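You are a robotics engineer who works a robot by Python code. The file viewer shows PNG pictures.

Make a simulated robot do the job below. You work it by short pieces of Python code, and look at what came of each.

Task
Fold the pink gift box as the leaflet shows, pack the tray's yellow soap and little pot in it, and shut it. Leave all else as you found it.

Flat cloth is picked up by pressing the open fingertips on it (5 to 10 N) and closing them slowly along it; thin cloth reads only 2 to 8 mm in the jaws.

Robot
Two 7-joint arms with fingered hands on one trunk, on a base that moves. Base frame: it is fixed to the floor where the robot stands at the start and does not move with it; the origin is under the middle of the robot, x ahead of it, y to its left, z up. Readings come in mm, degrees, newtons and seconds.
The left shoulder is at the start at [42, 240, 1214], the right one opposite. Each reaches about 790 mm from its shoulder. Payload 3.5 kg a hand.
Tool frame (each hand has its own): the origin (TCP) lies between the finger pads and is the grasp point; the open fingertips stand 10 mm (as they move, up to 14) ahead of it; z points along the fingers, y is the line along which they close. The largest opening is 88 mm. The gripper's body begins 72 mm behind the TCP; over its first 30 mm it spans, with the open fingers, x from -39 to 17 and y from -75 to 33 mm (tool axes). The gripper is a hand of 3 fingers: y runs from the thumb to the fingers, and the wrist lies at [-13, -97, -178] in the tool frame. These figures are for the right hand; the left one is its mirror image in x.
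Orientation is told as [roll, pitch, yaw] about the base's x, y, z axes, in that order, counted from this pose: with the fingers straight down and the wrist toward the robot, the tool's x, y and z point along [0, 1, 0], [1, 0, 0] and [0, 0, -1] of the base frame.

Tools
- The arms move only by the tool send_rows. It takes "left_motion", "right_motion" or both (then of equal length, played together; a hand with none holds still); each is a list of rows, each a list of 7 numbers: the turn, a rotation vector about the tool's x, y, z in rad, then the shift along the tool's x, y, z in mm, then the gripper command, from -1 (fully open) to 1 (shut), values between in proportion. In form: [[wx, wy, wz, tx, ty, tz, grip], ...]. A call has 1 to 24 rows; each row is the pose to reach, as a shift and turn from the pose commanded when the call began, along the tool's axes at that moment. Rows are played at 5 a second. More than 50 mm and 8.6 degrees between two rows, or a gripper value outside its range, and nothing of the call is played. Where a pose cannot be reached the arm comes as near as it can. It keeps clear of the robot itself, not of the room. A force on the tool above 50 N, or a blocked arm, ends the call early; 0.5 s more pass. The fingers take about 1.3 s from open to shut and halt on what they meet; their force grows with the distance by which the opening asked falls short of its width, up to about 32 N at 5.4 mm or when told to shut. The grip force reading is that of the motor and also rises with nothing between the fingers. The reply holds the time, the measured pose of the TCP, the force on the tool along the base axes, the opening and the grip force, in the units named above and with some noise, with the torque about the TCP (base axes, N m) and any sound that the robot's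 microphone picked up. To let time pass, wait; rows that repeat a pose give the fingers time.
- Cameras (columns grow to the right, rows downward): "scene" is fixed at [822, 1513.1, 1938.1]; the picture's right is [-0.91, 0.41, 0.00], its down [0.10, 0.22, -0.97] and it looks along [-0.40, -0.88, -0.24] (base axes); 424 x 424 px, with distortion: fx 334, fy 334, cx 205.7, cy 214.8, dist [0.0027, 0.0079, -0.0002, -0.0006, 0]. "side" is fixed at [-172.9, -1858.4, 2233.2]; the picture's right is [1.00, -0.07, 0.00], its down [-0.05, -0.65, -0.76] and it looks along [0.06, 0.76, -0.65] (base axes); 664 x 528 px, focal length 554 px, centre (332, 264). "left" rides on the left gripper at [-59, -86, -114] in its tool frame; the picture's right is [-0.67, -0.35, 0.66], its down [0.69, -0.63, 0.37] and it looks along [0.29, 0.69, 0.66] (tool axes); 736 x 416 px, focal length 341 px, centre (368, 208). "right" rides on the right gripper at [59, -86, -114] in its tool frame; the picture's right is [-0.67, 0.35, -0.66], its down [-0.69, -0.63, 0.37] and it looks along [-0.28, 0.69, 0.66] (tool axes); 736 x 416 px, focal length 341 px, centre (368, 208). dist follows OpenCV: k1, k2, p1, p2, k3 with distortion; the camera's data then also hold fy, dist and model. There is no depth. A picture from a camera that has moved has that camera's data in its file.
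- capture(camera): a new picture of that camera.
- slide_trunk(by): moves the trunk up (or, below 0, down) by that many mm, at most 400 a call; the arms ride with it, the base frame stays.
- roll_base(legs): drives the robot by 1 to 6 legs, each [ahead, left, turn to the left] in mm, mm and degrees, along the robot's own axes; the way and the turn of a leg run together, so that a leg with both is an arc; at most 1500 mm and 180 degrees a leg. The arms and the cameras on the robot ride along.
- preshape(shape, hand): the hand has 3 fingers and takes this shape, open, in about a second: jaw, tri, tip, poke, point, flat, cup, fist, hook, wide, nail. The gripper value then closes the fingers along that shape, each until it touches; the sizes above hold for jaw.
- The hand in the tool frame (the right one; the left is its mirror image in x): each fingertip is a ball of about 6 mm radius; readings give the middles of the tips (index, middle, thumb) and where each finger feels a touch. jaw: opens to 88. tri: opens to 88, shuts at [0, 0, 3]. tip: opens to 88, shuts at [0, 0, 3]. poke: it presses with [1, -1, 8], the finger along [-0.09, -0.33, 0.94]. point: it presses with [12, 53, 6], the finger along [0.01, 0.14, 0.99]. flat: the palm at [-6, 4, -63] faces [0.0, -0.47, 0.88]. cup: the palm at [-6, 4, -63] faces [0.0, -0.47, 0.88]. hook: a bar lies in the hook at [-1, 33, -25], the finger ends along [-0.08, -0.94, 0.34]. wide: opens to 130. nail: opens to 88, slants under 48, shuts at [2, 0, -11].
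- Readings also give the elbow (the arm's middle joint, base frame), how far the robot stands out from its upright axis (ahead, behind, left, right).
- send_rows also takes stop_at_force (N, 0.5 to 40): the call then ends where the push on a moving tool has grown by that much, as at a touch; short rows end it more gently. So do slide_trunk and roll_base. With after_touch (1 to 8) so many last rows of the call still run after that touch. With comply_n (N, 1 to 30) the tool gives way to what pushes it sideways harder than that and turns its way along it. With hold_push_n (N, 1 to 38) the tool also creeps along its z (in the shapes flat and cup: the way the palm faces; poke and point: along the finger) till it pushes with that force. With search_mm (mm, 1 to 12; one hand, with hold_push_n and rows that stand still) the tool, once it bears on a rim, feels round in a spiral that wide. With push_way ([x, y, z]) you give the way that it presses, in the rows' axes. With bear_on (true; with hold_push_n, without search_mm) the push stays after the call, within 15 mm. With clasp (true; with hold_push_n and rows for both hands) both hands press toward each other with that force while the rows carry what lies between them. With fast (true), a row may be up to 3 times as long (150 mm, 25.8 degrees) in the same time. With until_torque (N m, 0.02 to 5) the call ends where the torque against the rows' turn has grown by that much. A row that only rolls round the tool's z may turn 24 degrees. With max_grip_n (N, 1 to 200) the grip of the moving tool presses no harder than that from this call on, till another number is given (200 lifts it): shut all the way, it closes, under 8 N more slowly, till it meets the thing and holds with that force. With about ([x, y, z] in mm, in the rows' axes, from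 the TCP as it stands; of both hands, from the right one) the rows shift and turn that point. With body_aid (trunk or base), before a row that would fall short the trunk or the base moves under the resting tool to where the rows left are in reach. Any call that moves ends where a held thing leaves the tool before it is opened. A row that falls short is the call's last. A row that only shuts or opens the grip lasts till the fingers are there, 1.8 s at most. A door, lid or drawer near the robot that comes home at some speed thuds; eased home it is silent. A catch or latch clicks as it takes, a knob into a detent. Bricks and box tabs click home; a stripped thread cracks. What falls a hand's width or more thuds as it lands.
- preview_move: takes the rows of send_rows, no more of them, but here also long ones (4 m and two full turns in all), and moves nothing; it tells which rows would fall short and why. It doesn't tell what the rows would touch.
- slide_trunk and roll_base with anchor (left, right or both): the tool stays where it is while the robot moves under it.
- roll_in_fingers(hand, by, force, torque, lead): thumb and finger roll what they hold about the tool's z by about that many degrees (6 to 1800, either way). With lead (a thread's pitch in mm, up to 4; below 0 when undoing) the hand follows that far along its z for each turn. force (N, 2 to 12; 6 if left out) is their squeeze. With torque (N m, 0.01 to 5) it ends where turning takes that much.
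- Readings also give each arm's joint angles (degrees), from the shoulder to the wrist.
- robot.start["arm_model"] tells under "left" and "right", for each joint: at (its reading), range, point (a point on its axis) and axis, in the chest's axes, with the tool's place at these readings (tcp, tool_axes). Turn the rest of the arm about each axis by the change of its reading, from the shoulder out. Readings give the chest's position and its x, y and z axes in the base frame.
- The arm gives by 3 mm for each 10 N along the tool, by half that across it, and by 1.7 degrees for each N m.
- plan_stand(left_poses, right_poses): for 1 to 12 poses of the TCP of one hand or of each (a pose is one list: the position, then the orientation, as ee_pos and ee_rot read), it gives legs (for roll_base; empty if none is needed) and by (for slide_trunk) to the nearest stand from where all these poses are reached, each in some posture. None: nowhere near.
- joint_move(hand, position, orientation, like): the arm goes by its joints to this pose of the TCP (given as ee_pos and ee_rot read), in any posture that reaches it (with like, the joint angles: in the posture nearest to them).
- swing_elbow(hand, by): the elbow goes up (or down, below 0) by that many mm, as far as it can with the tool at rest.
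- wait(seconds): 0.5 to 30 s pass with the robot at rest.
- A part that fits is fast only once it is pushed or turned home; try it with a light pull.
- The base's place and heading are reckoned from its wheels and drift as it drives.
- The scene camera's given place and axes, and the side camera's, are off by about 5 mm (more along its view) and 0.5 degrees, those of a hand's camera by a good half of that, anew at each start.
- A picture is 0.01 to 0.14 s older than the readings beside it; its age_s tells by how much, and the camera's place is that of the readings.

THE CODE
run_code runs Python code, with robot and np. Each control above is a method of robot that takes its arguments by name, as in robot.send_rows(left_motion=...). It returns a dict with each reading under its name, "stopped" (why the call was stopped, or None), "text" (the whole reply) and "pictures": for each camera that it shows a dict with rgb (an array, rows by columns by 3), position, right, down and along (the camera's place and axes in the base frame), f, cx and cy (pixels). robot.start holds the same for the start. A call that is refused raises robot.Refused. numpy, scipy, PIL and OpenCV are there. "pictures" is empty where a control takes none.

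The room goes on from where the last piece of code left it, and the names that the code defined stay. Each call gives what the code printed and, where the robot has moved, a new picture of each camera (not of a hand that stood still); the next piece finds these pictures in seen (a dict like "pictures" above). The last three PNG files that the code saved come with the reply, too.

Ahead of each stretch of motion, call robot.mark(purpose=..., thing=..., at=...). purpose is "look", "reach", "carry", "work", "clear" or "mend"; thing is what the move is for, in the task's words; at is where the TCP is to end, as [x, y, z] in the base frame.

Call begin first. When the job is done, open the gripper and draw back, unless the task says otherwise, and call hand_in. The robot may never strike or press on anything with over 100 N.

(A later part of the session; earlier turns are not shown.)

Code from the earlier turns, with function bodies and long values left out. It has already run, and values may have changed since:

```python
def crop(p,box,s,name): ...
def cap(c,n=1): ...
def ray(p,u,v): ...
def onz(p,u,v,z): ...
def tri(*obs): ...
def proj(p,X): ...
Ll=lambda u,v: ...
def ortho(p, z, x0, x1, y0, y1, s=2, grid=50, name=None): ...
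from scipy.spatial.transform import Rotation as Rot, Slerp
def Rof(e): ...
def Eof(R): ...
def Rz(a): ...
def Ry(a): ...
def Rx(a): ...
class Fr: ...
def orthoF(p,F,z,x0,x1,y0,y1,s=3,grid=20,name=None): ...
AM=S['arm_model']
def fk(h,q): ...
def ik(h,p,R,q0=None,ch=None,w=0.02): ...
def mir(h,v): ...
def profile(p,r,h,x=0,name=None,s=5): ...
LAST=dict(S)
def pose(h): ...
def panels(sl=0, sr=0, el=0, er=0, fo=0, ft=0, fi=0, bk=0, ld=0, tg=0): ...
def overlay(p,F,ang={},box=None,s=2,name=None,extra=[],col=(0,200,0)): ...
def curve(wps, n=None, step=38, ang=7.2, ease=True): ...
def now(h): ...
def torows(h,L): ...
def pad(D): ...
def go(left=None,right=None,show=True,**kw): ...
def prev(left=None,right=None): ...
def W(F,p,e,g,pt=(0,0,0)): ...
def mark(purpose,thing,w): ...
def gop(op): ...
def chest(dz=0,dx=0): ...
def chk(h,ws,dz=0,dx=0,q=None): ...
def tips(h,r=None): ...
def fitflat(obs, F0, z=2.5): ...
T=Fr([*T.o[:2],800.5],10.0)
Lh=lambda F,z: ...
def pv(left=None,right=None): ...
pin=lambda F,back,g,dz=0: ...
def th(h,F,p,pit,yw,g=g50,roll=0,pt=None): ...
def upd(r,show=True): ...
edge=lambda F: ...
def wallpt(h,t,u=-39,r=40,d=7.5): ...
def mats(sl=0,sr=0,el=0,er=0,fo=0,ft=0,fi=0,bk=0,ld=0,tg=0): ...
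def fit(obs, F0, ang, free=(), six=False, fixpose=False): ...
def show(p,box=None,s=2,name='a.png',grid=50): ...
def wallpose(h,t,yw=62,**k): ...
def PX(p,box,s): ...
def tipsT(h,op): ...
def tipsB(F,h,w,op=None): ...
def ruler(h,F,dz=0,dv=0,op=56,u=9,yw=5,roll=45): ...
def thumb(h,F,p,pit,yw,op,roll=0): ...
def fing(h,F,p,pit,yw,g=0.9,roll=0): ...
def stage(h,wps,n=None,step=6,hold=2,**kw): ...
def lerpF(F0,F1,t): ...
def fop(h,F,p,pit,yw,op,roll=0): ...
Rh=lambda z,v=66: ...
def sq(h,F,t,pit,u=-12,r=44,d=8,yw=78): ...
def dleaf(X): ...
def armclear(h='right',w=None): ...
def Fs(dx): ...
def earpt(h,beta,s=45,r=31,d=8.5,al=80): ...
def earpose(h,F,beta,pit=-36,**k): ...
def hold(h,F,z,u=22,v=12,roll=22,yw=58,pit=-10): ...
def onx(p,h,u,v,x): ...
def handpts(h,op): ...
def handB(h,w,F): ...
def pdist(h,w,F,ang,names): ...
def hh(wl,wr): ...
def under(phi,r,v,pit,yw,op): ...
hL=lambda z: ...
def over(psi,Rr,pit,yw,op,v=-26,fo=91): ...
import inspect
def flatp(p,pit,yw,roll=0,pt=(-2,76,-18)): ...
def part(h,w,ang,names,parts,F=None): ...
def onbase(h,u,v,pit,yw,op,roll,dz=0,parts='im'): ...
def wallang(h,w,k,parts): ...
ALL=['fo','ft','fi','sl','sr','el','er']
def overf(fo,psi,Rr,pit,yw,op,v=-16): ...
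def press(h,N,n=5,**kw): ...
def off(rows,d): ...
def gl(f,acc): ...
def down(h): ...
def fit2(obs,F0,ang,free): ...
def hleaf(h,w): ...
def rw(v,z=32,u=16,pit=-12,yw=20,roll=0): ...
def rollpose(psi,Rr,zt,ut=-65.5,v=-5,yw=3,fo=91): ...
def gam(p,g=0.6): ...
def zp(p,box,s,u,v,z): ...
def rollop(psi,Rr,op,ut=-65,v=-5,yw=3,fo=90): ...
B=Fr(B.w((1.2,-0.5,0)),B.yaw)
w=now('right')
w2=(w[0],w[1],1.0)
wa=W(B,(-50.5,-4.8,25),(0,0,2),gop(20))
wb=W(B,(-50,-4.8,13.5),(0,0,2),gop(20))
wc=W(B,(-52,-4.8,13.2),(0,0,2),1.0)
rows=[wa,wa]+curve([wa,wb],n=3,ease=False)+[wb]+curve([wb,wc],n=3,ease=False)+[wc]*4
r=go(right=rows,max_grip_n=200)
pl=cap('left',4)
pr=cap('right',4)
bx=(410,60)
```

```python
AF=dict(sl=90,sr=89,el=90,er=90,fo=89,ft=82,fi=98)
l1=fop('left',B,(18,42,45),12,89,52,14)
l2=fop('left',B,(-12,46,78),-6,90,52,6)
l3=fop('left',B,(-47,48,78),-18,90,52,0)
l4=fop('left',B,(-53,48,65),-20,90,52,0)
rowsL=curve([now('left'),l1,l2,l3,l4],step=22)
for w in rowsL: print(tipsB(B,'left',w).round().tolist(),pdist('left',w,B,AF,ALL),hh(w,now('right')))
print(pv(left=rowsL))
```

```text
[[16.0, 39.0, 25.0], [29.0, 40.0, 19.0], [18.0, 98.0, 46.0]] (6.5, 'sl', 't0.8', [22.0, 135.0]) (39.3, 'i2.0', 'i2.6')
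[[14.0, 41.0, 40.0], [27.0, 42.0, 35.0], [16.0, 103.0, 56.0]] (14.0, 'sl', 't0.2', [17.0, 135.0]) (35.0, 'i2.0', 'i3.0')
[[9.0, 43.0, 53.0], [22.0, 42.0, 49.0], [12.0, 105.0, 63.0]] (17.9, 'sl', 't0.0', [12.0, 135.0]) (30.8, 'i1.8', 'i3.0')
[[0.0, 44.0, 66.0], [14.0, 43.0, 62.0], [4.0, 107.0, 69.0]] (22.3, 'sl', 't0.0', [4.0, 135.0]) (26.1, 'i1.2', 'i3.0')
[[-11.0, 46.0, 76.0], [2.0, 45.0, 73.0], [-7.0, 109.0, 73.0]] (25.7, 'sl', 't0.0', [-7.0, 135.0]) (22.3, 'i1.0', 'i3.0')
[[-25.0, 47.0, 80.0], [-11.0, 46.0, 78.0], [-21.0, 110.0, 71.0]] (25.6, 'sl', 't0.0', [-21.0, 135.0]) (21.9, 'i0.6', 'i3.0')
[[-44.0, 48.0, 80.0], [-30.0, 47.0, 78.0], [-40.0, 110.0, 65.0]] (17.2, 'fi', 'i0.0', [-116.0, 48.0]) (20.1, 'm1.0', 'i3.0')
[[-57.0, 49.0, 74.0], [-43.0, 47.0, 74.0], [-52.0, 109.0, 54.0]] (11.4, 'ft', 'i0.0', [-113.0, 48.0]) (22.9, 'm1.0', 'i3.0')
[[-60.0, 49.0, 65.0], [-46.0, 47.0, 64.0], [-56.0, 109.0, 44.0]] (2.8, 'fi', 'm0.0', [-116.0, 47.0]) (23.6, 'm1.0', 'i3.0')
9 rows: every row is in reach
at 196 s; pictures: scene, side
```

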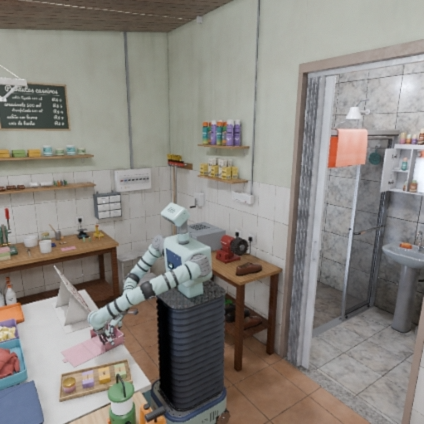

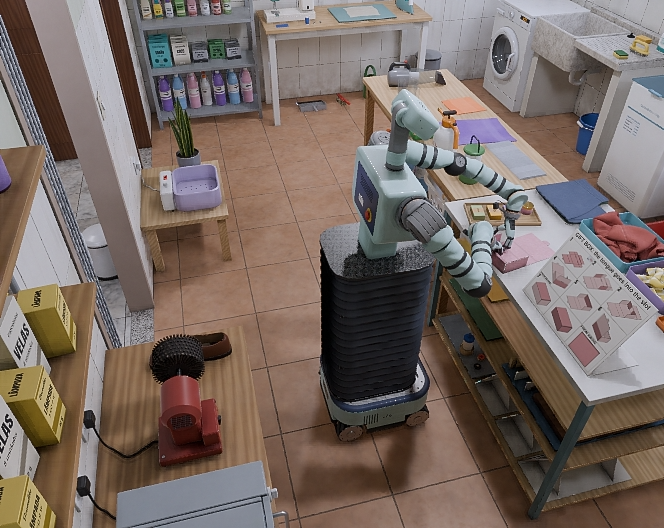

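```python
l3=fop('left',B,(-50,48,78),-18,90,52,0)
l4=fop('left',B,(-57.5,48,66),-20,90,52,0)
rowsL=off(curve([now('left'),l1,l2,l3,l4],step=22),(0,0,4))
mark('reach','pink gift box front wall top',l4)
wr=now('right')
r=go(left=rowsL,right=[wr]*len(rowsL),max_grip_n=12)
print(B.l(tips('left')).round(1),B.l(tips('right')).round(1),r['right_grip_force'])
pl=cap('left',2); pr=cap('right',2)
overlay(pl,B,AF,name='ol.png'); overlay(pr,B,AF,name='or.png')
```

```text
left tcpB [-61.5  81.5  56.3] F [ 0.1  0.4 -0.2] op 52.2 touch None
right tcpB [-52.9  -3.6  12.9] F [0.1 0.3 0.3] op 9.2 touch [[5.9, 6.2, 3.0], [-9.6, 5.6, 2.8], [0.3, -2.9, 1.4]]
clock: 199.0
[[-66.3  49.9  64.9]
 [-52.5  50.4  65. ]
 [-61.5 112.   43.7]] [[-43.6   3.    9.7]
 [-42.5 -12.8  10.9]
 [-59.5  -3.8  12.5]] 11.7
at 199 s; pictures: scene, left, side, ol.png, or.png
```

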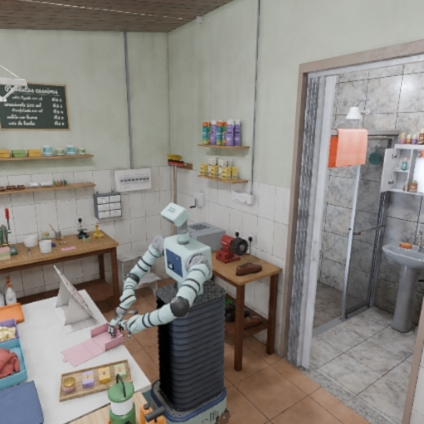

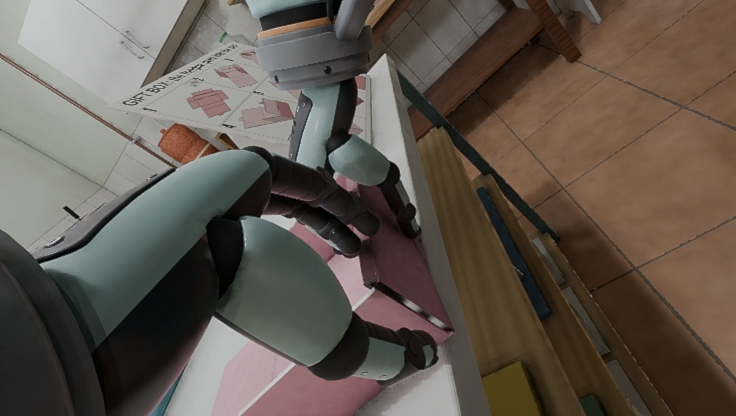

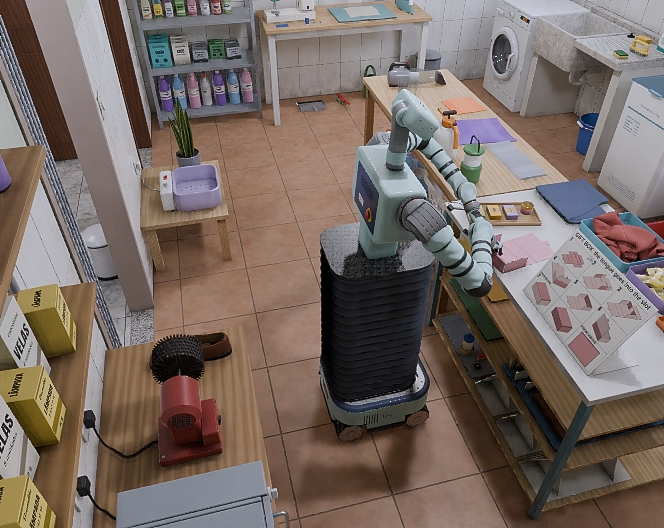

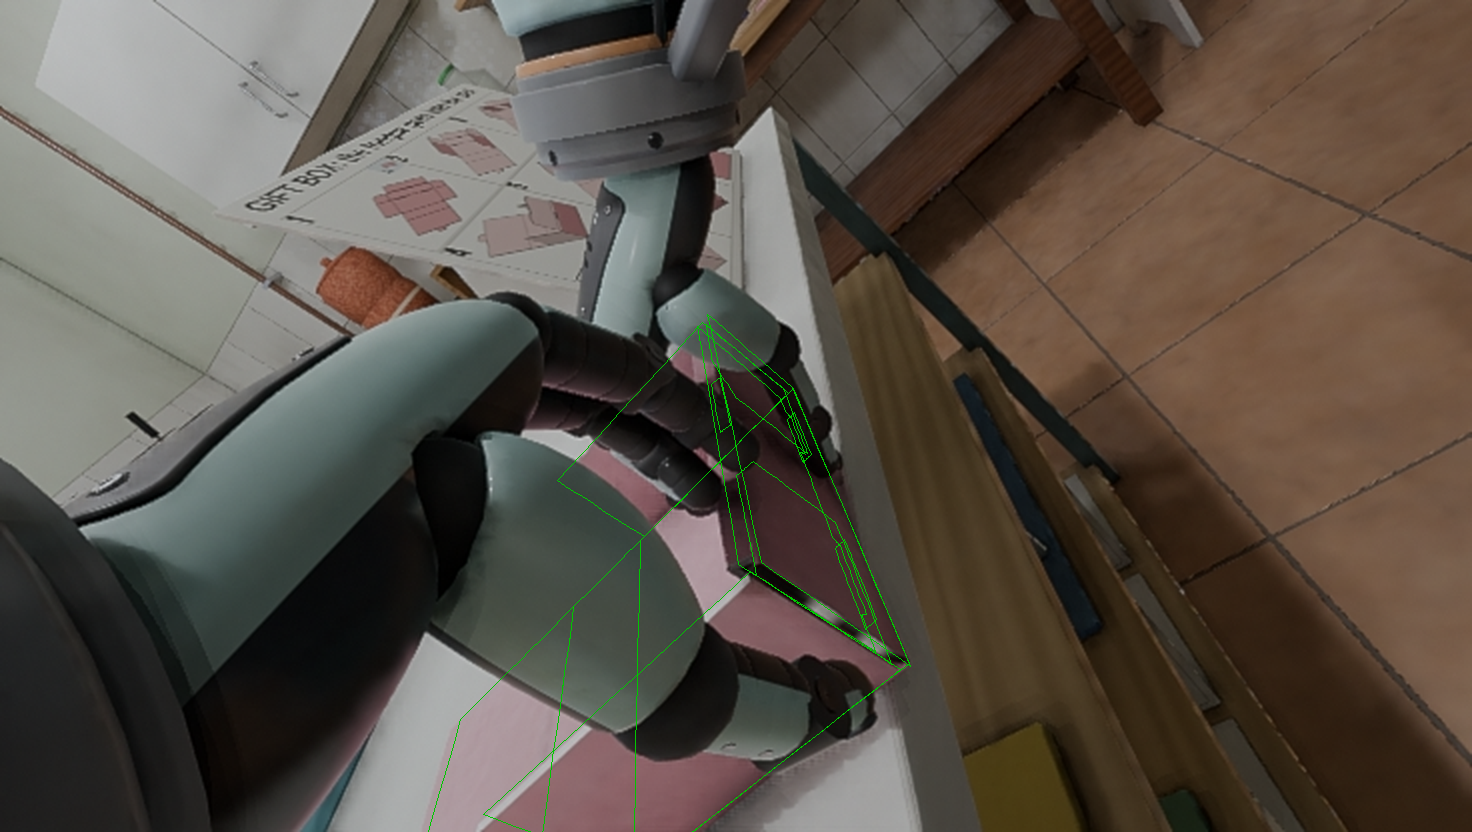

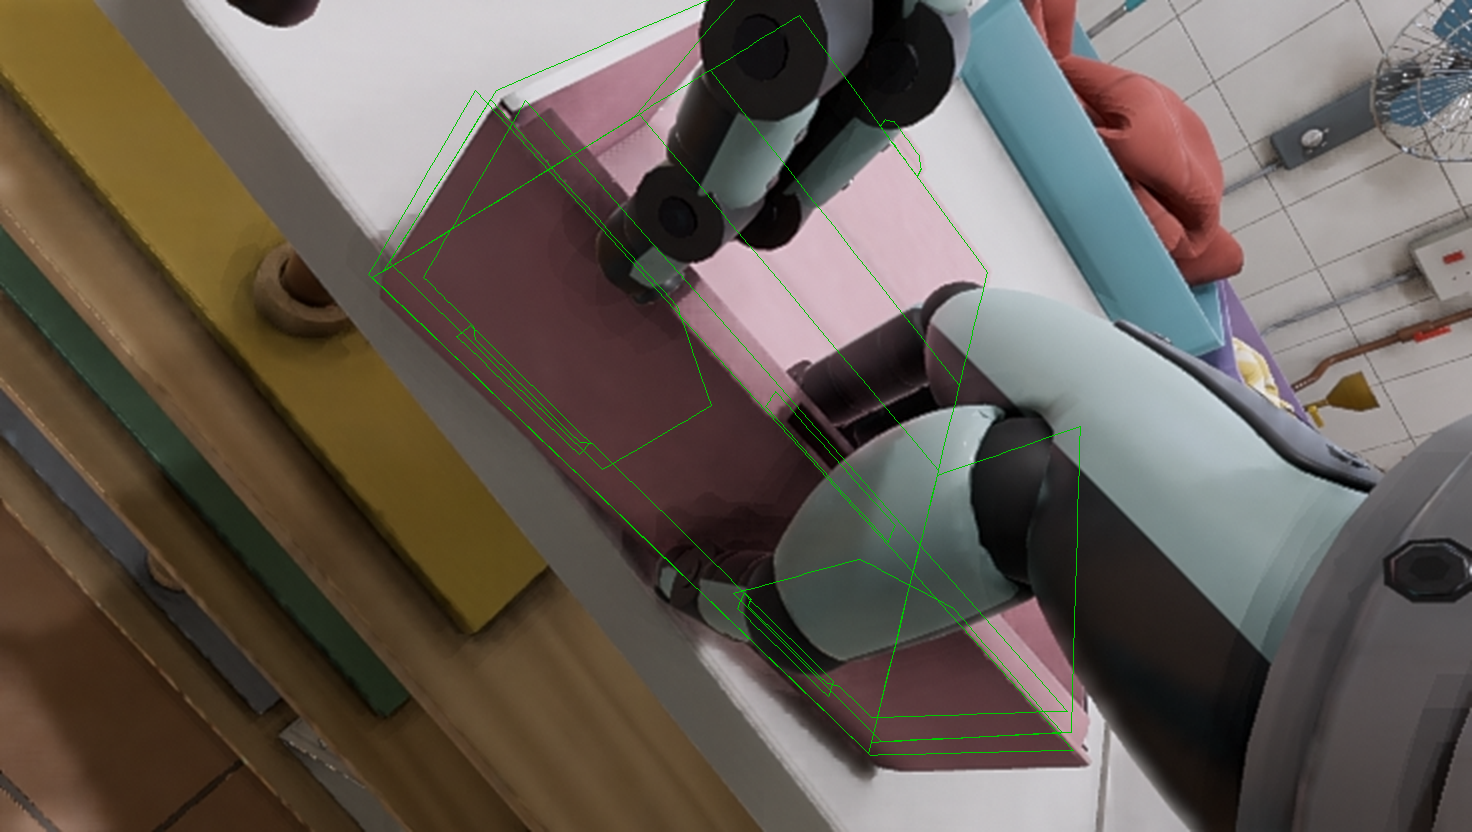

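```python
w=now('left'); w1=(w[0]+B.R@[2,0,-2.],w[1],w[2])
mark('work','pink gift box front wall top',w1)
r=go(left=[w1]*9,hold_push_n=14,push_way=down('left'),bear_on=True)
print(B.l(tips('left')).round(1),B.l(tips('right')).round(1),r['right_grip_force'])
print([l for l in r['text'].split('\n') if 'click' in l or 'sound' in l or 'hear' in l])
pl=cap('left',3); pr=cap('right',3)
crop(gam(pl,0.7),(300,150,480,350),5,'a.png'); crop(gam(pr,0.7),(180,30,420,230),5,'b.png')
```

```text
left tcpB [-59.4  81.2  54.7] F [-2.7  2.4 15.5] op 51.7 touch [None, [10.1, 31.8, 9.9], None]
right tcpB [-53.1  -3.7  12.4] F [ 1.7 -1.5 -0.2] op 10.2 touch [[5.9, 5.7, 2.7], [-8.7, 5.4, 1.7], [0.4, -2.4, 0.7]]
clock: 201.0
[[-64.3  49.8  63.7]
 [-50.5  50.2  64. ]
 [-59.2 111.5  41.6]] [[-43.8   2.8   9.2]
 [-42.4 -12.   10.1]
 [-59.8  -3.9  12. ]] 12.1
[]
at 201 s; pictures: scene, side, a.png, b.png
```

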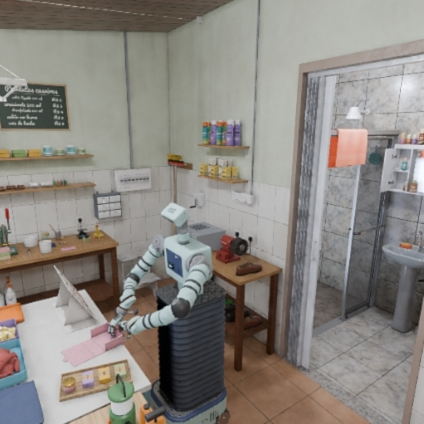

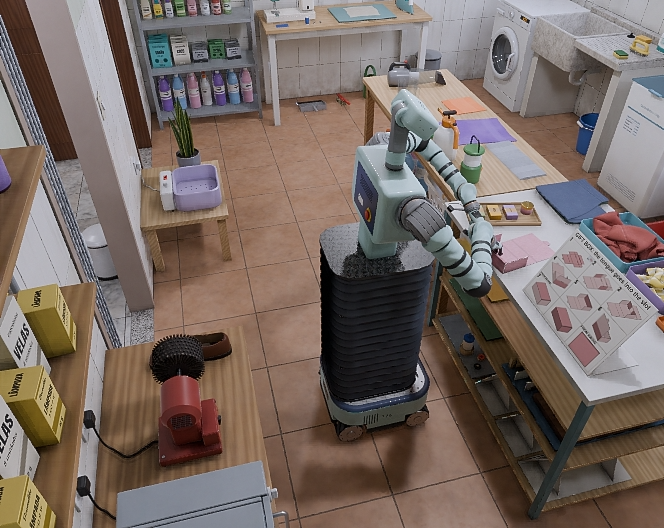

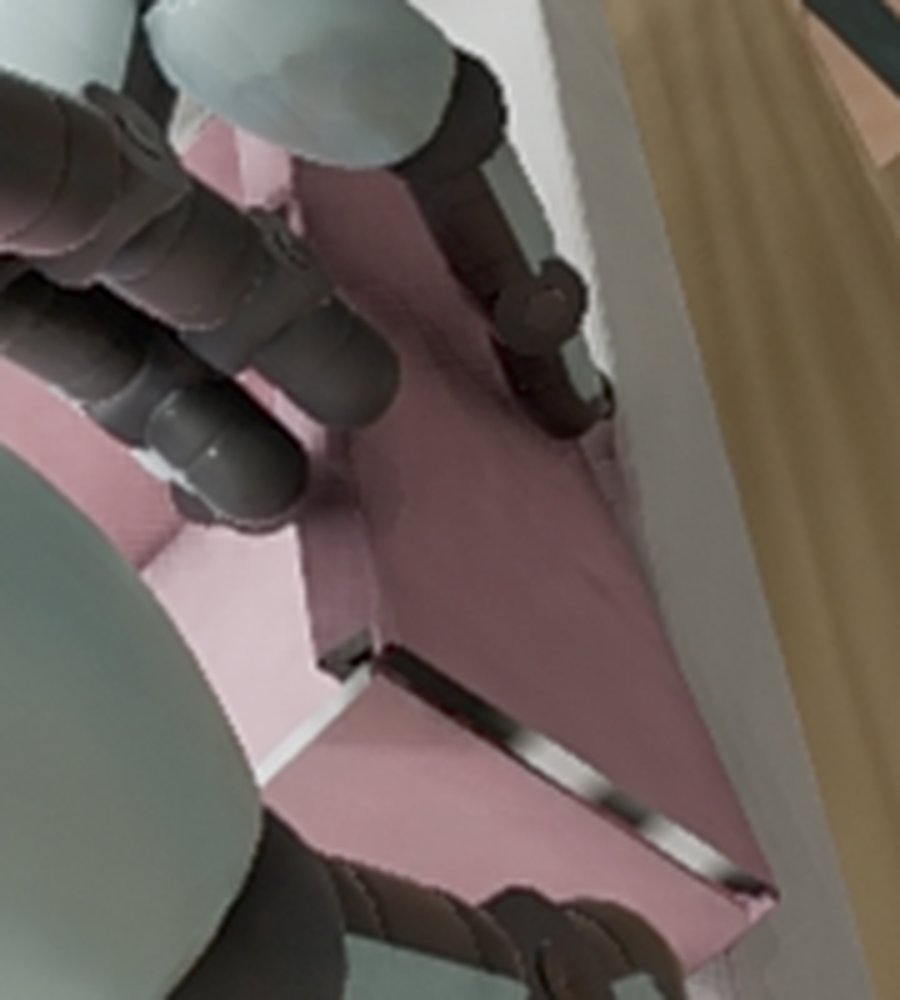

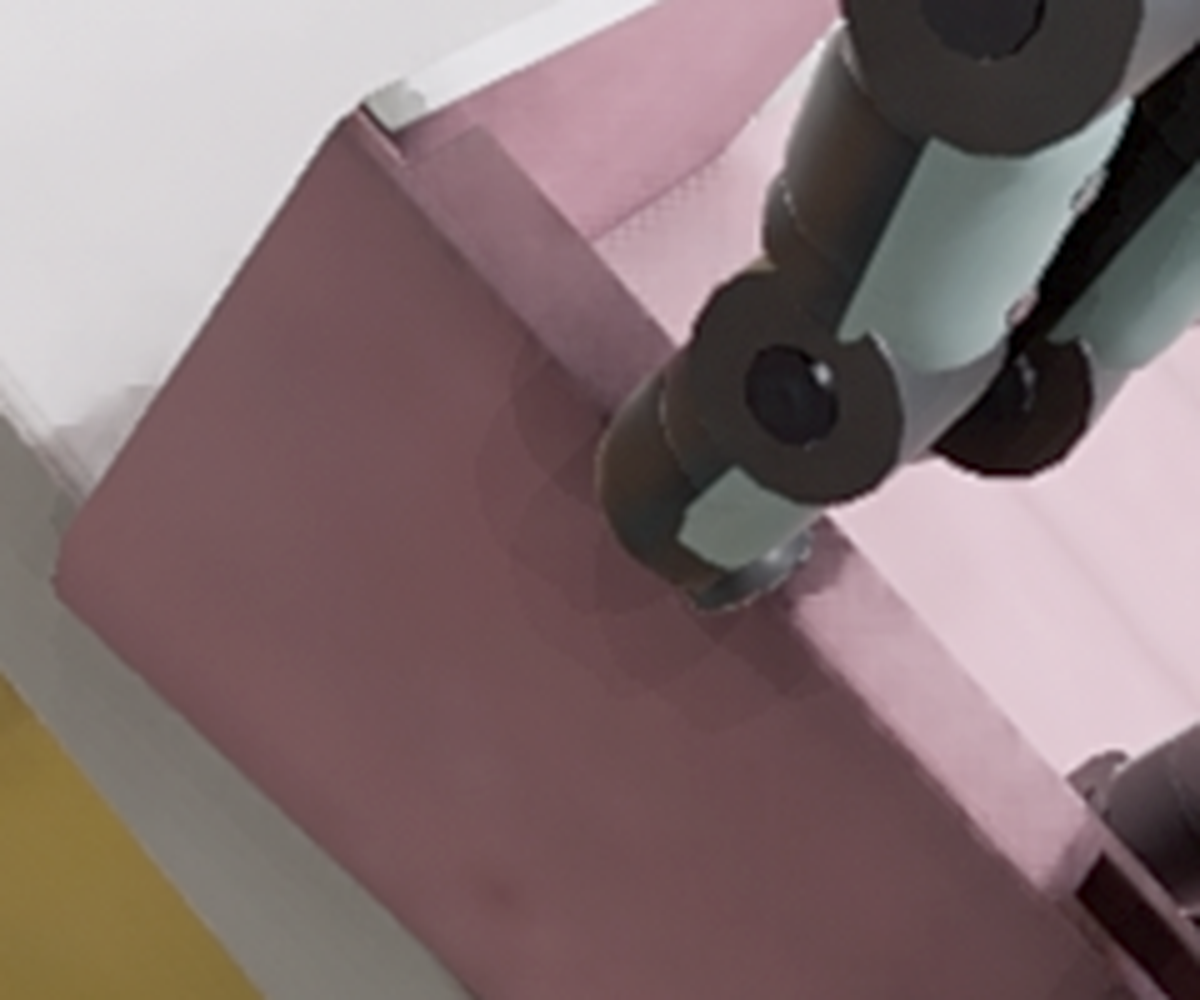

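```python
def snd(r): return [l for l in r['text'].split('\n') if not l.startswith(('left','right','chest','trunk','robot','stands'))]
r=go(right=[now('right')]*2,max_grip_n=7); print(r['right_grip_force'],B.l(tips('left'))[1].round(1))
r=press('left',26,7)
print(B.l(tips('left')).round(1),B.l(tips('right')).round(1),r['right_grip_force'])
pl=cap('left',3); pr=cap('right',3)
crop(gam(pl,0.7),(300,150,480,350),5,'a.png'); crop(gam(pr,0.7),(180,30,420,230),5,'b.png')
```

```text
left tcpB [-59.6  80.7  55.1] F [-1.4  0.4 11.6] op 51.5 touch [None, [9.4, 32.2, 10.9], None]
right tcpB [-53.2  -3.7  12.4] F [ 0.6 -0.6  0.2] op 10.8 touch [[5.9, 6.2, 3.1], [-9.3, 6.1, 2.1], [-0.4, -3.2, 1.5]]
clock: 202.0
7.1 [-51.1  49.4  62.8]
left tcpB [-58.1  81.5  51.4] F [-2.   4.1 28.1] op 52.2 touch [None, [9.8, 32.8, 9.4], None]
right tcpB [-54.2  -4.8  13.5] F [ 1.9 -2.1 -0.3] op 8.0 touch [[4.3, 7.3, 2.9], [-8.6, 7.4, 3.5], [-0.2, -2.3, 1.5]]
clock: 203.7 ; heard: click, click
[[-63.1  50.2  60.9]
 [-49.3  48.5  60.6]
 [-57.7 110.5  37.8]] [[-44.3   1.4   9.8]
 [-42.4 -13.4  10.3]
 [-61.2  -5.   12.3]] 7.1
at 204 s; pictures: scene, side, a.png, b.png
```

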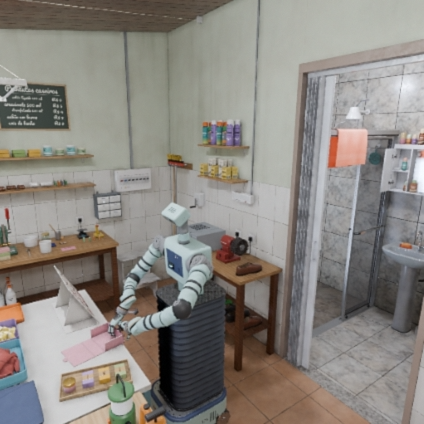

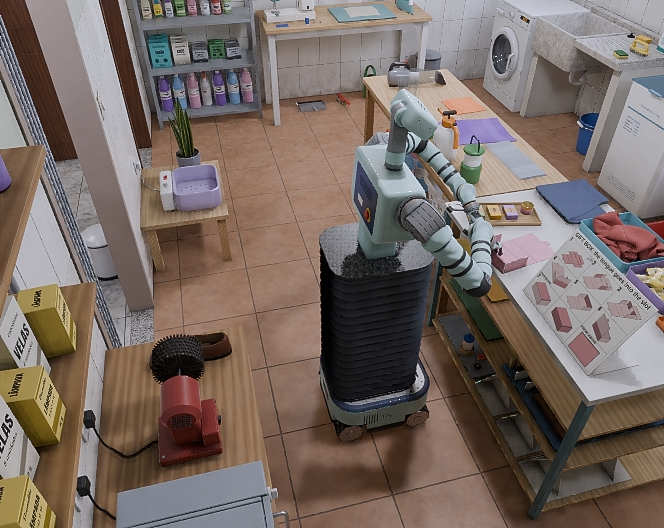

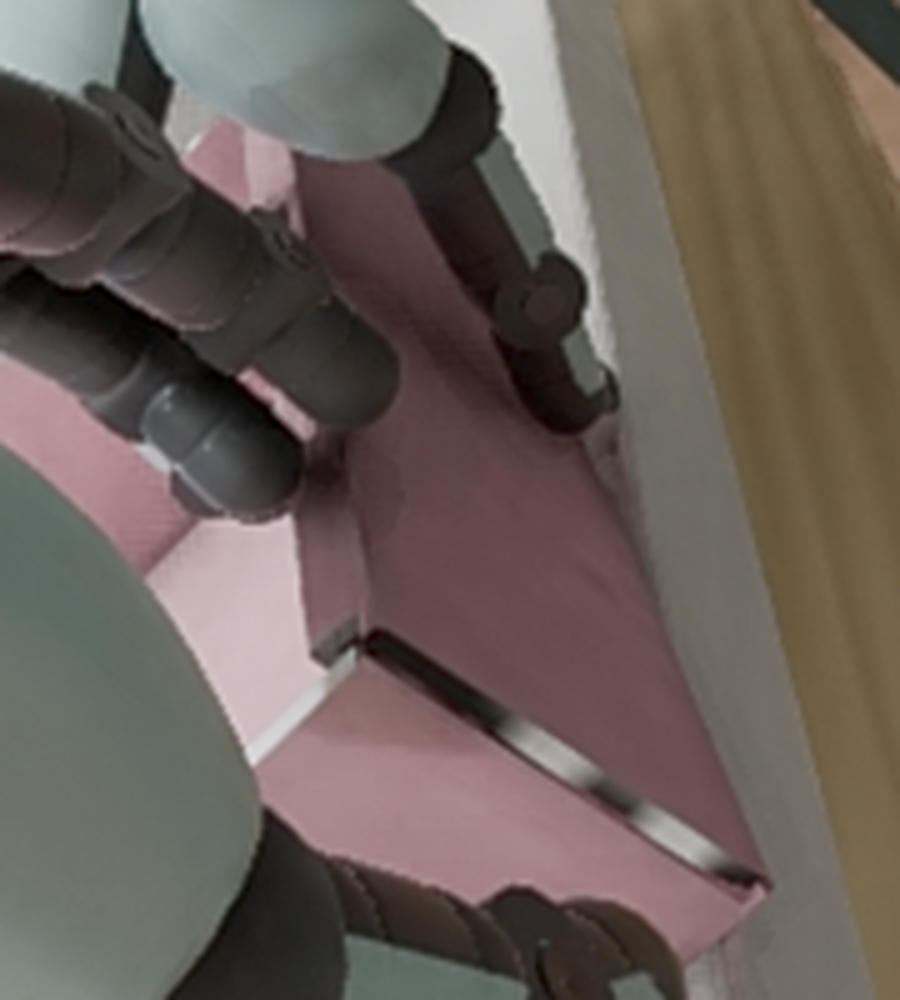

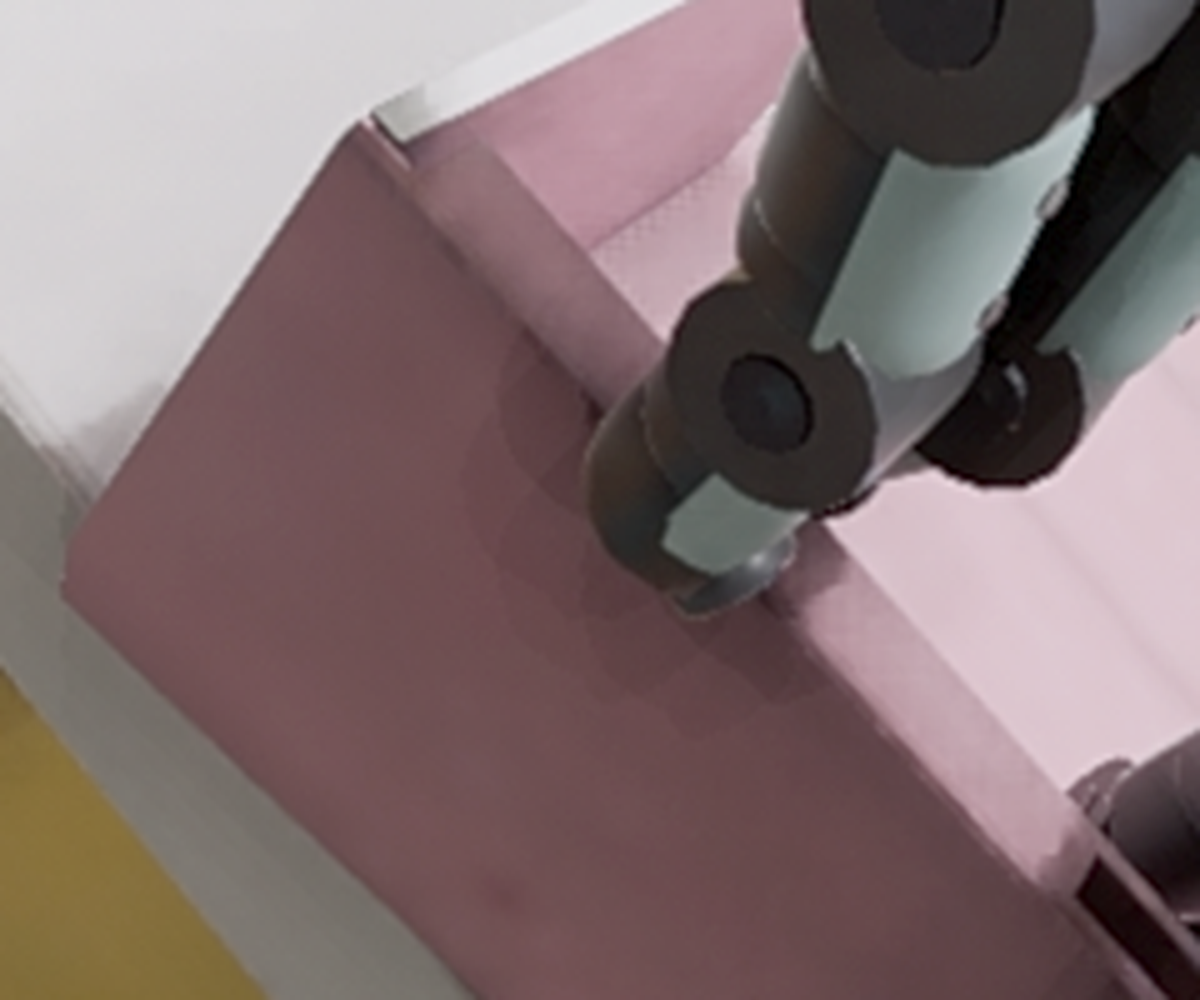

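```python
AF=dict(sl=90,sr=90,el=90,er=90,fo=90,ft=90,fi=90)
La=PX(pl,(300,150),5); Rb=PX(pr,(180,30),5)
pl=cap('left',2); pr=cap('right',2)
overlay(pl,B,AF,name='ol.png'); overlay(pr,B,AF,name='or.png')
for h in ('left','right'): print(h,[j['range'] for j in robot.start['arm_model'][h]['joints']] if 'joints' in robot.start['arm_model'][h] else robot.start['arm_model'][h])
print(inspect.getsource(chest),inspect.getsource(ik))
print(T.l([[572,36,800],[885,18,800],[690,112,800],[850,118,800]]).round())
```

```text
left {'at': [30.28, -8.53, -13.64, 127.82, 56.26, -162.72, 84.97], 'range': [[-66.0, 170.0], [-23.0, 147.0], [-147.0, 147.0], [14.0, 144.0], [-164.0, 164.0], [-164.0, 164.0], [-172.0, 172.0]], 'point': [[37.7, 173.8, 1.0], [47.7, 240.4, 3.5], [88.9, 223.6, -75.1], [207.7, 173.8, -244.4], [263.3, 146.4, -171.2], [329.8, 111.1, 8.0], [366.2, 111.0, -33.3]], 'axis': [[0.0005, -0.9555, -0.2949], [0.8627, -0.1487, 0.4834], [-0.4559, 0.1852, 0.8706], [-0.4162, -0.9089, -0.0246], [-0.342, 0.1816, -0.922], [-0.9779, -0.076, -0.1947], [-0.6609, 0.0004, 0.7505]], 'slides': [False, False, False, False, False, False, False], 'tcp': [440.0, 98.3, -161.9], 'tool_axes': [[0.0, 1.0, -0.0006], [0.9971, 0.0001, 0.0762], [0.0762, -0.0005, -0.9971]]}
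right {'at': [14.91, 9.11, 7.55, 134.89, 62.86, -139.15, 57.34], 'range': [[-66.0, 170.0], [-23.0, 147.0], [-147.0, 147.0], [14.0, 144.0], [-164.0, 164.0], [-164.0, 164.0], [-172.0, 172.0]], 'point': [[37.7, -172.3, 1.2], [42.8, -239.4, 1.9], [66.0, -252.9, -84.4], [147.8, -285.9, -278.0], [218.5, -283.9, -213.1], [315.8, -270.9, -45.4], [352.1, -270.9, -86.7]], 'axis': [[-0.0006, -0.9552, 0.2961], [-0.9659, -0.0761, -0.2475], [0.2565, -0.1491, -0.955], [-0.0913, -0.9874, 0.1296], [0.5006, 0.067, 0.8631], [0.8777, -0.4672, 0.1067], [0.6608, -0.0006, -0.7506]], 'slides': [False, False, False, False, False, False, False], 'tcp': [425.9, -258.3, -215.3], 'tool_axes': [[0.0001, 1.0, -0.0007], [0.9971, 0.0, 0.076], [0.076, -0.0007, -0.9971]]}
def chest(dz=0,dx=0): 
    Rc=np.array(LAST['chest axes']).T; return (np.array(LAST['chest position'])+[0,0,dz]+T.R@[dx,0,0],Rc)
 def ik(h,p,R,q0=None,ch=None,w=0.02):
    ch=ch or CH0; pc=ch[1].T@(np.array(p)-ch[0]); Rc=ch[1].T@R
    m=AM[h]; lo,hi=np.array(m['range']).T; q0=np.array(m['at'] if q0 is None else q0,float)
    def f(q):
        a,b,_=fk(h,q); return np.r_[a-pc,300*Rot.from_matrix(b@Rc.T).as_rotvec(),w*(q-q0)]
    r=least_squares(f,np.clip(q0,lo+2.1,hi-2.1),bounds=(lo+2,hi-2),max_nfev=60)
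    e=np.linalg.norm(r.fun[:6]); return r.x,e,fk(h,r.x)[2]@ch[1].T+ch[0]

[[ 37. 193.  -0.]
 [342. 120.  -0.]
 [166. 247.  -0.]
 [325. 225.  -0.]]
at 204 s; pictures: ol.png, or.png
```

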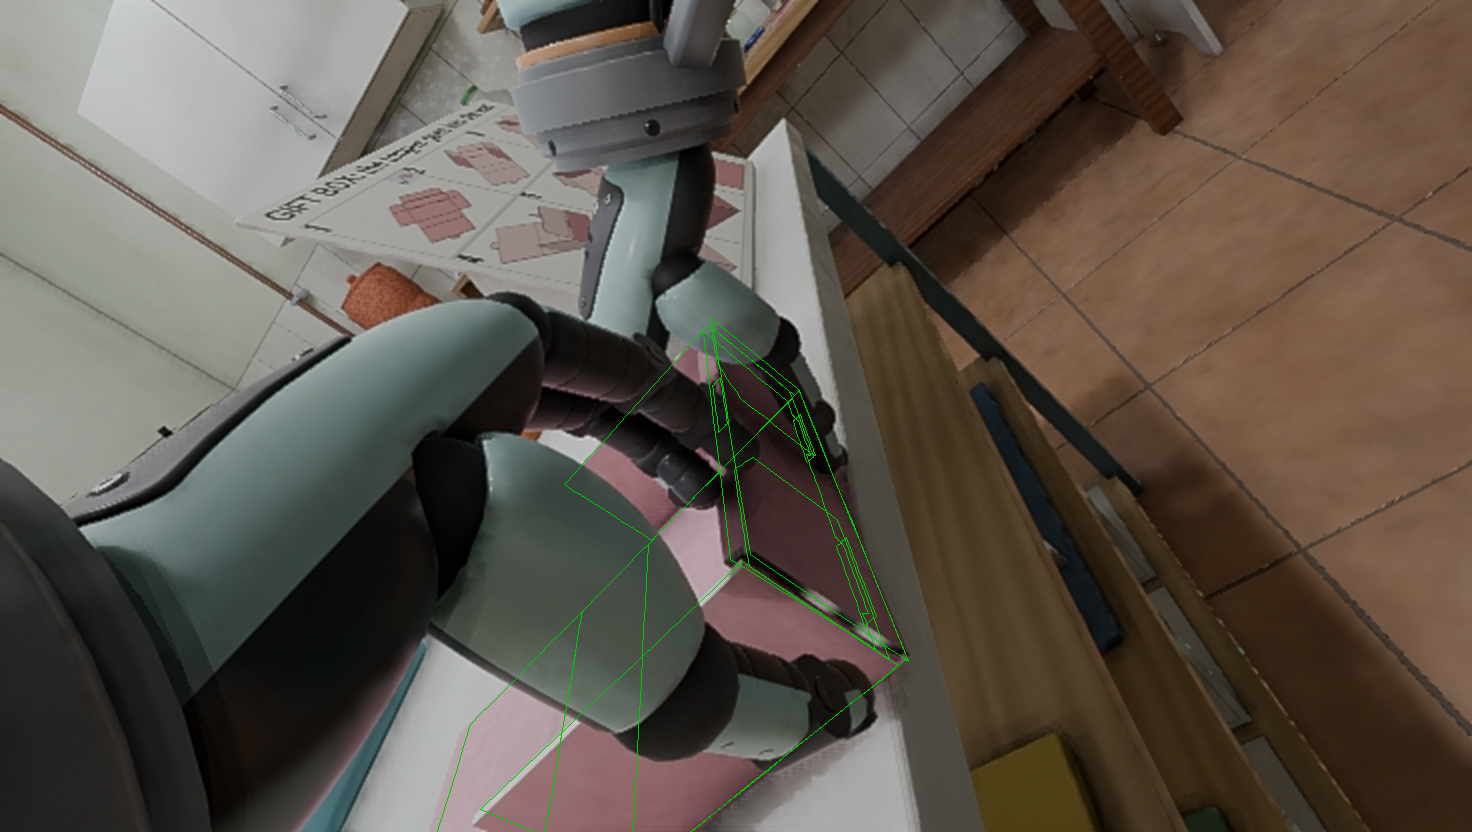

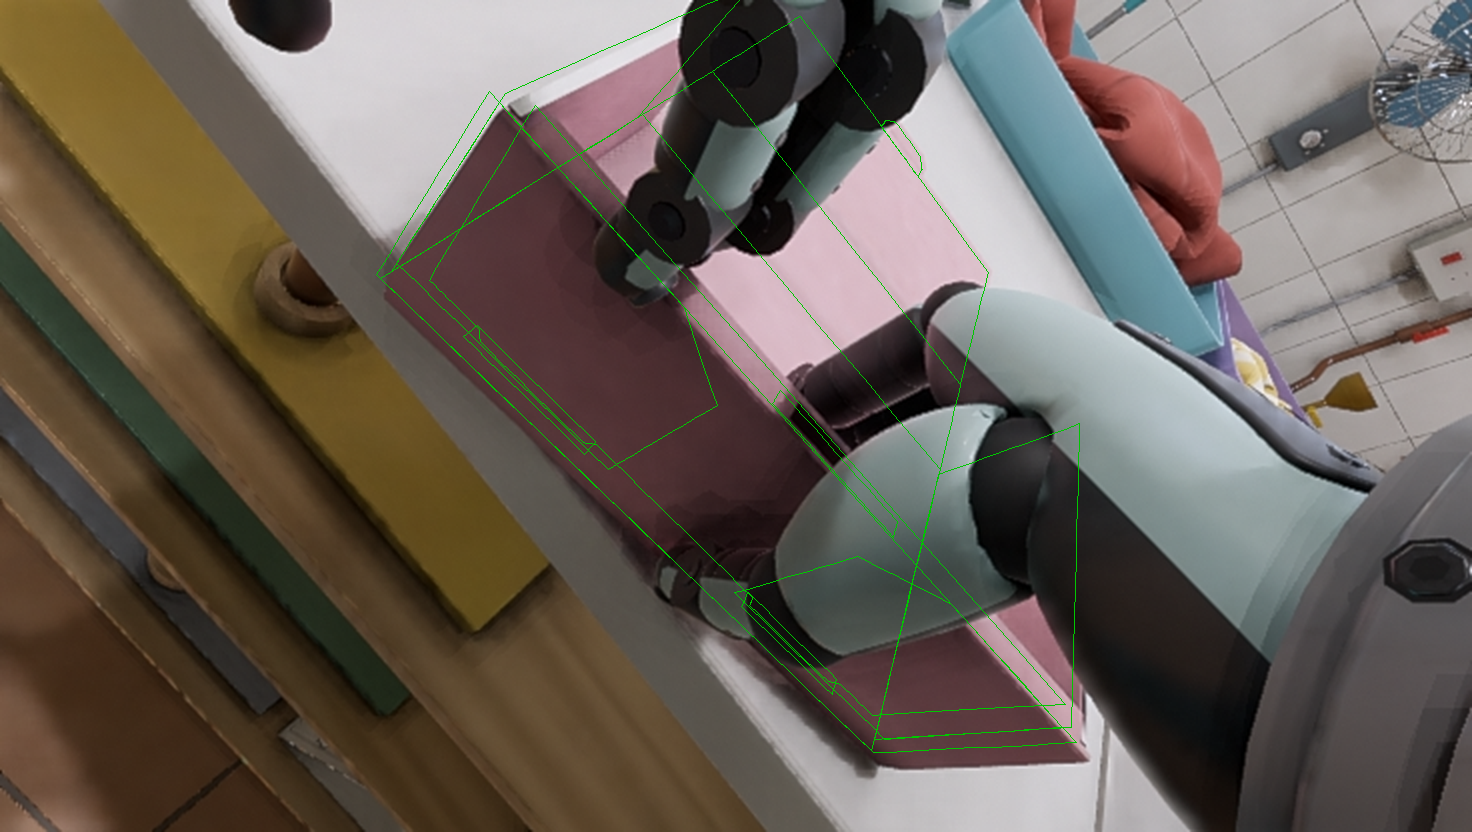

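```python
B=Fr(B.w((0.5,-1.5,0)),B.yaw)
B3=Fr(T.w((85,-33,0)),10.0)
def tilt(F,a):
    G=Fr(F.o,F.yaw); Rt=Rot.from_rotvec([0,-np.radians(a),0]).as_matrix(); p=np.array([-57,0,0.]); G.R=F.R@Rt; G.o=F.w(p)-G.R@p; return G
def side(F,p,az,el,gam_,op,pt=None):
    # left hand, fingers on the far side; z points az degrees from -v toward +u, el degrees down; gam_ raises the fingers
    a,e,g=np.radians([az,el,gam_]); z=np.array([np.sin(a)*np.cos(e),-np.cos(a)*np.cos(e),-np.sin(e)]); y0=np.array([np.cos(a),np.sin(a),0]); up=np.cross(z,y0); up*=np.sign(up[2])
    y=y0*np.cos(g)+up*np.sin(g); R=F.R@np.c_[np.cross(y,z),y,z]
    pt=np.array((-0.5,-(op+12.3)/2,2.3) if pt is None else pt)
    return (F.w(p)-R@pt,R,gop(op))
BK=['bk','ld','tg']
def low(h,w): P,r,n=handB(h,w,T); i=(P[:,2]-r).argmin(); return round(float(P[i,2]-r[i]),1),n[i]
for gm in (20,35,50):
    w=side(B3,(140,66,11),25,33,gm,52); print(gm,tipsB(B3,'left',w).round().tolist(),low('left',w),pdist('left',w,tilt(B3,10),AF,BK+['sl']),Eof(w[1]).round())
Lset={'under':side(B3,(140,66,11),25,33,35,52),'up':side(B3,(45,66,95),25,33,35,52),
 'soap':W(T,(166,247,20),(0,-10,-15),0),'pot':W(T,(325,225,28),(0,-28,-15),0),'place':W(B3,(0,-30,18),(0,0,-80),0),'anvil':fop('left',B3,(70,-25,42),-8,85,52,0)}
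Rset={'pinch':W(B3,(-53,-3,13),(0,0,2),1),'tilt':W(B3,(-55,-3,13),(0,-12,2),1),'hold':fop('right',B3,(28,0,9),8,0,84),'hook':fop('right',B3,(140,-25,125),5,0,80),'close':fop('right',B3,(-20,0,75),-35,0,40),'close2':fop('right',B3,(-30,0,63),-45,15,30)}
for dx,dz in ((60,0),(90,0),(60,-80),(90,-80)):
    print(dx,dz)
    for h,S in (('left',Lset),('right',Rset)):
        out=[]
        for k,w in S.items():
            best=min((ik(h,w[0],w[1],q,chest(dz,dx)) for q in (LAST[h+'_joint angles'],AM[h]['at'])),key=lambda x:x[1]); out.append(f'{k}:{best[1]:.0f}/el{best[0][3]:.0f}')
        print('  ',h,out)
def pl_(w): return [float(x) for x in np.r_[w[0],Eof(w[1])]]
r=robot.plan_stand(left_poses=[pl_(w) for w in Lset.values()],right_poses=[pl_(w) for w in Rset.values()]); print(r['text'] if isinstance(r,dict) else r)
```

```text
20 [[199.0, 78.0, 32.0], [202.0, 85.0, 21.0], [140.0, 66.0, 11.0]] (4.7, 't0.0') (0.2, 'ld', 'i1.0', [203.0, 82.0]) [-55. -17.  24.]
35 [[194.0, 67.0, 44.0], [200.0, 75.0, 35.0], [140.0, 66.0, 11.0]] (4.7, 't0.0') (-6.7, 'ld', 'i0.0', [199.0, 67.0]) [-52. -29.  14.]
50 [[186.0, 56.0, 54.0], [195.0, 64.0, 47.0], [140.0, 66.0, 11.0]] (4.7, 't0.0') (-6.0, 'ld', 'm0.0', [199.0, 64.0]) [-45. -40.   2.]
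60 0
   left ['under:0/el43', 'up:0/el94', 'soap:0/el90', 'pot:0/el38', 'place:0/el73', 'anvil:0/el56']
   right ['pinch:0/el104', 'tilt:0/el106', 'hold:0/el94', 'hook:0/el82', 'close:0/el108', 'close2:0/el107']
90 0
   left ['under:0/el57', 'up:0/el101', 'soap:0/el97', 'pot:0/el54', 'place:0/el81', 'anvil:0/el68']
   right ['pinch:0/el109', 'tilt:0/el111', 'hold:0/el100', 'hook:0/el91', 'close:0/el112', 'close2:0/el111']
60 -80
   left ['under:0/el67', 'up:0/el106', 'soap:0/el101', 'pot:0/el59', 'place:0/el83', 'anvil:0/el68']
   right ['pinch:0/el114', 'tilt:0/el118', 'hold:0/el103', 'hook:0/el86', 'close:0/el120', 'close2:0/el121']
90 -80
   left ['under:0/el77', 'up:0/el113', 'soap:0/el108', 'pot:0/el71', 'place:0/el92', 'anvil:0/el79']
   right ['pinch:0/el119', 'tilt:0/el122', 'hold:0/el109', 'hook:0/el94', 'close:0/el124', 'close2:0/el125']
legs: [[75.0, 0.0, 0.0]]
by: -100.0
at 204 s; pictures: scene, side
```

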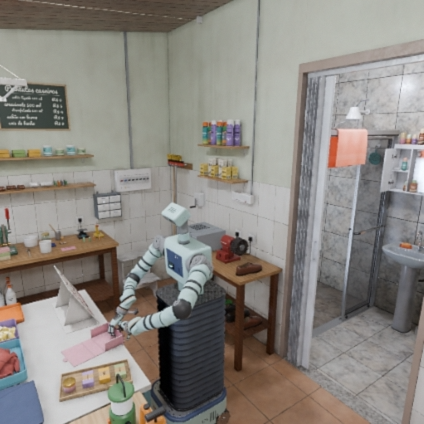

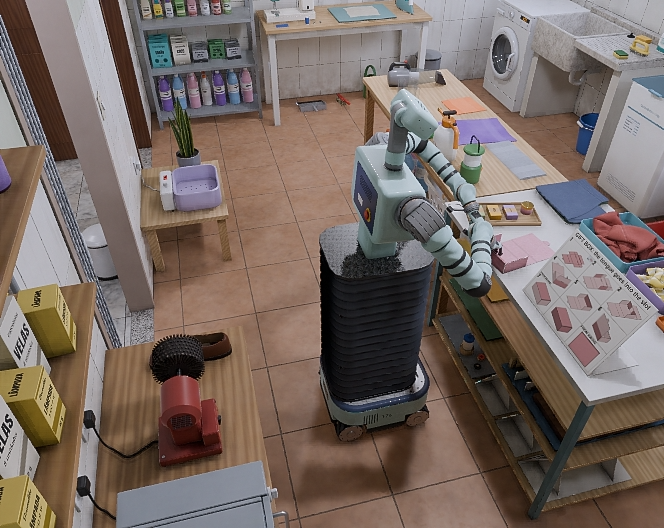

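```python
def ride(w,F0,F1,g=None): return (F1.w(F0.l(w[0])),F1.R@F0.R.T@w[1],w[2] if g is None else g)
def sd(p,F=None): return side(F or B3,p,38,32,18,52)
w=sd((140,66,11)); print(tipsB(B3,'left',w).round().tolist(),low('left',w),pdist('left',w,tilt(B3,10),AF,BK+['sl']))
Rm=ride(now('right'),B,B3)
l1=fop('left',B,(-52,56,84),-22,86,52,3)
Lsb=sd((55,122,72))
rowsL=off(curve([now('left'),l1,Lsb],n=12),(0,0,6))
rowsR=[now('right')]*2+curve([now('right'),Rm],n=10)
for a,b in zip(rowsL,rowsR):
    F=Fr(b[0]-b[1]@now('right')[1].T@(now('right')[0]-B.o),B.yaw+Eof(b[1])[2]-Eof(now('right')[1])[2])
    print(tipsB(F,'left',a).round().tolist(),pdist('left',(a[0]-[0,0,6],a[1],a[2]),F,AF,ALL)[0],hh(a,b))
print(pv(left=rowsL,right=rowsR))
```

```text
[[195.0, 92.0, 31.0], [195.0, 100.0, 19.0], [140.0, 66.0, 11.0]] (4.7, 't0.0') (-2.3, 'ld', 't1.6', [124.0, 82.0])
[[-59.0, 57.0, 90.0], [-45.0, 56.0, 89.0], [-59.0, 116.0, 67.0]] 21.6 (34.9, 'm0.2', 'i3.0')
[[-48.0, 63.0, 94.0], [-35.0, 64.0, 92.0], [-56.0, 120.0, 67.0]] 25.2 (41.4, 'm0.0', 'i3.0')
[[-39.0, 69.0, 96.0], [-26.0, 72.0, 94.0], [-55.0, 123.0, 67.0]] 27.4 (47.3, 'i0.0', 'i3.0')
[[-30.0, 76.0, 99.0], [-17.0, 79.0, 95.0], [-55.0, 125.0, 67.0]] 27.5 (53.3, 'i0.0', 'i3.0')
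[[-20.0, 82.0, 100.0], [-8.0, 87.0, 96.0], [-52.0, 126.0, 67.0]] 28.8 (61.0, 'i0.0', 'i3.0')
[[-9.0, 89.0, 102.0], [2.0, 96.0, 96.0], [-48.0, 126.0, 68.0]] 31.4 (70.2, 'i0.0', 'i3.0')
[[3.0, 97.0, 102.0], [13.0, 104.0, 96.0], [-42.0, 126.0, 68.0]] 35.2 (80.9, 'i0.0', 'i3.0')
[[16.0, 104.0, 103.0], [25.0, 113.0, 96.0], [-34.0, 126.0, 69.0]] 37.3 (93.0, 'i0.0', 'i3.0')
[[30.0, 113.0, 103.0], [37.0, 121.0, 95.0], [-24.0, 125.0, 70.0]] 36.7 (88.8, 'c1.0', 'c1.0')
[[44.0, 121.0, 102.0], [50.0, 130.0, 93.0], [-12.0, 124.0, 72.0]] 36.3 (83.3, 'c1.0', 'c1.0')
[[59.0, 130.0, 101.0], [63.0, 139.0, 92.0], [3.0, 123.0, 73.0]] 36.1 (80.4, 'c1.0', 'c1.0')
[[78.0, 138.0, 100.0], [81.0, 147.0, 90.0], [21.0, 123.0, 75.0]] 36.3 (83.7, 'c1.0', 'c1.0')
14 rows: every row is in reach
at 204 s; pictures: scene, side
```

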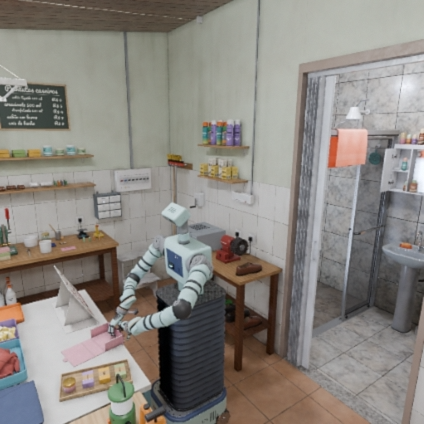

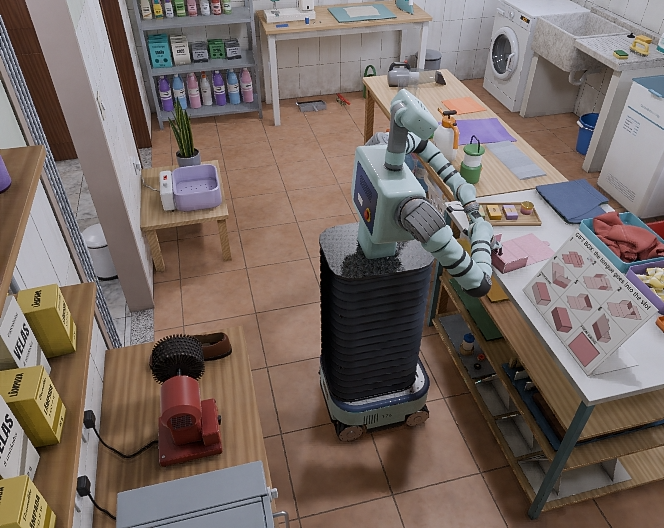

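```python
mark('carry','pink gift box',Rm)
r=go(left=rowsL,right=rowsR,max_grip_n=16)
pl0=cap('left',2)
mark('reach','pink gift box lid',(Lsb[0]+T.R@[75,0,0],))
r=upd(robot.roll_base(legs=[[75,0,0]],anchor='right'))
print(r['robot x, y, heading'])
pl=cap('left',2); pr=cap('right',2)
overlay(pl,B3,AF,name='ol.png'); overlay(pr,B3,AF,name='or.png')
```

```text
left tcpB [121.  120.3  75.7] F [-0.8 -0.1  0.9] op 50.9 touch None
right tcpB [-34.7   2.8  14.2] F [ 0.2  0.6 -0.5] op 7.7 touch [[5.5, 6.3, 2.7], [-10.3, 5.6, 2.4], [0.0, -3.2, 1.5]]
clock: 207.2
left tcpB [195.1 108.3  75.9] F [-0.3 -0.3  0.5] op 50.9 touch None
right tcpB [-33.6   2.8  12.7] F [0.  0.1 0.2] op 8.2 touch [[4.6, 6.3, 2.8], [-9.4, 6.3, 2.0], [-0.4, -2.8, 2.0]]
clock: 209.7
[212.5, -241.2, 10.0]
at 210 s; pictures: scene, right, left, side, ol.png, or.png
```

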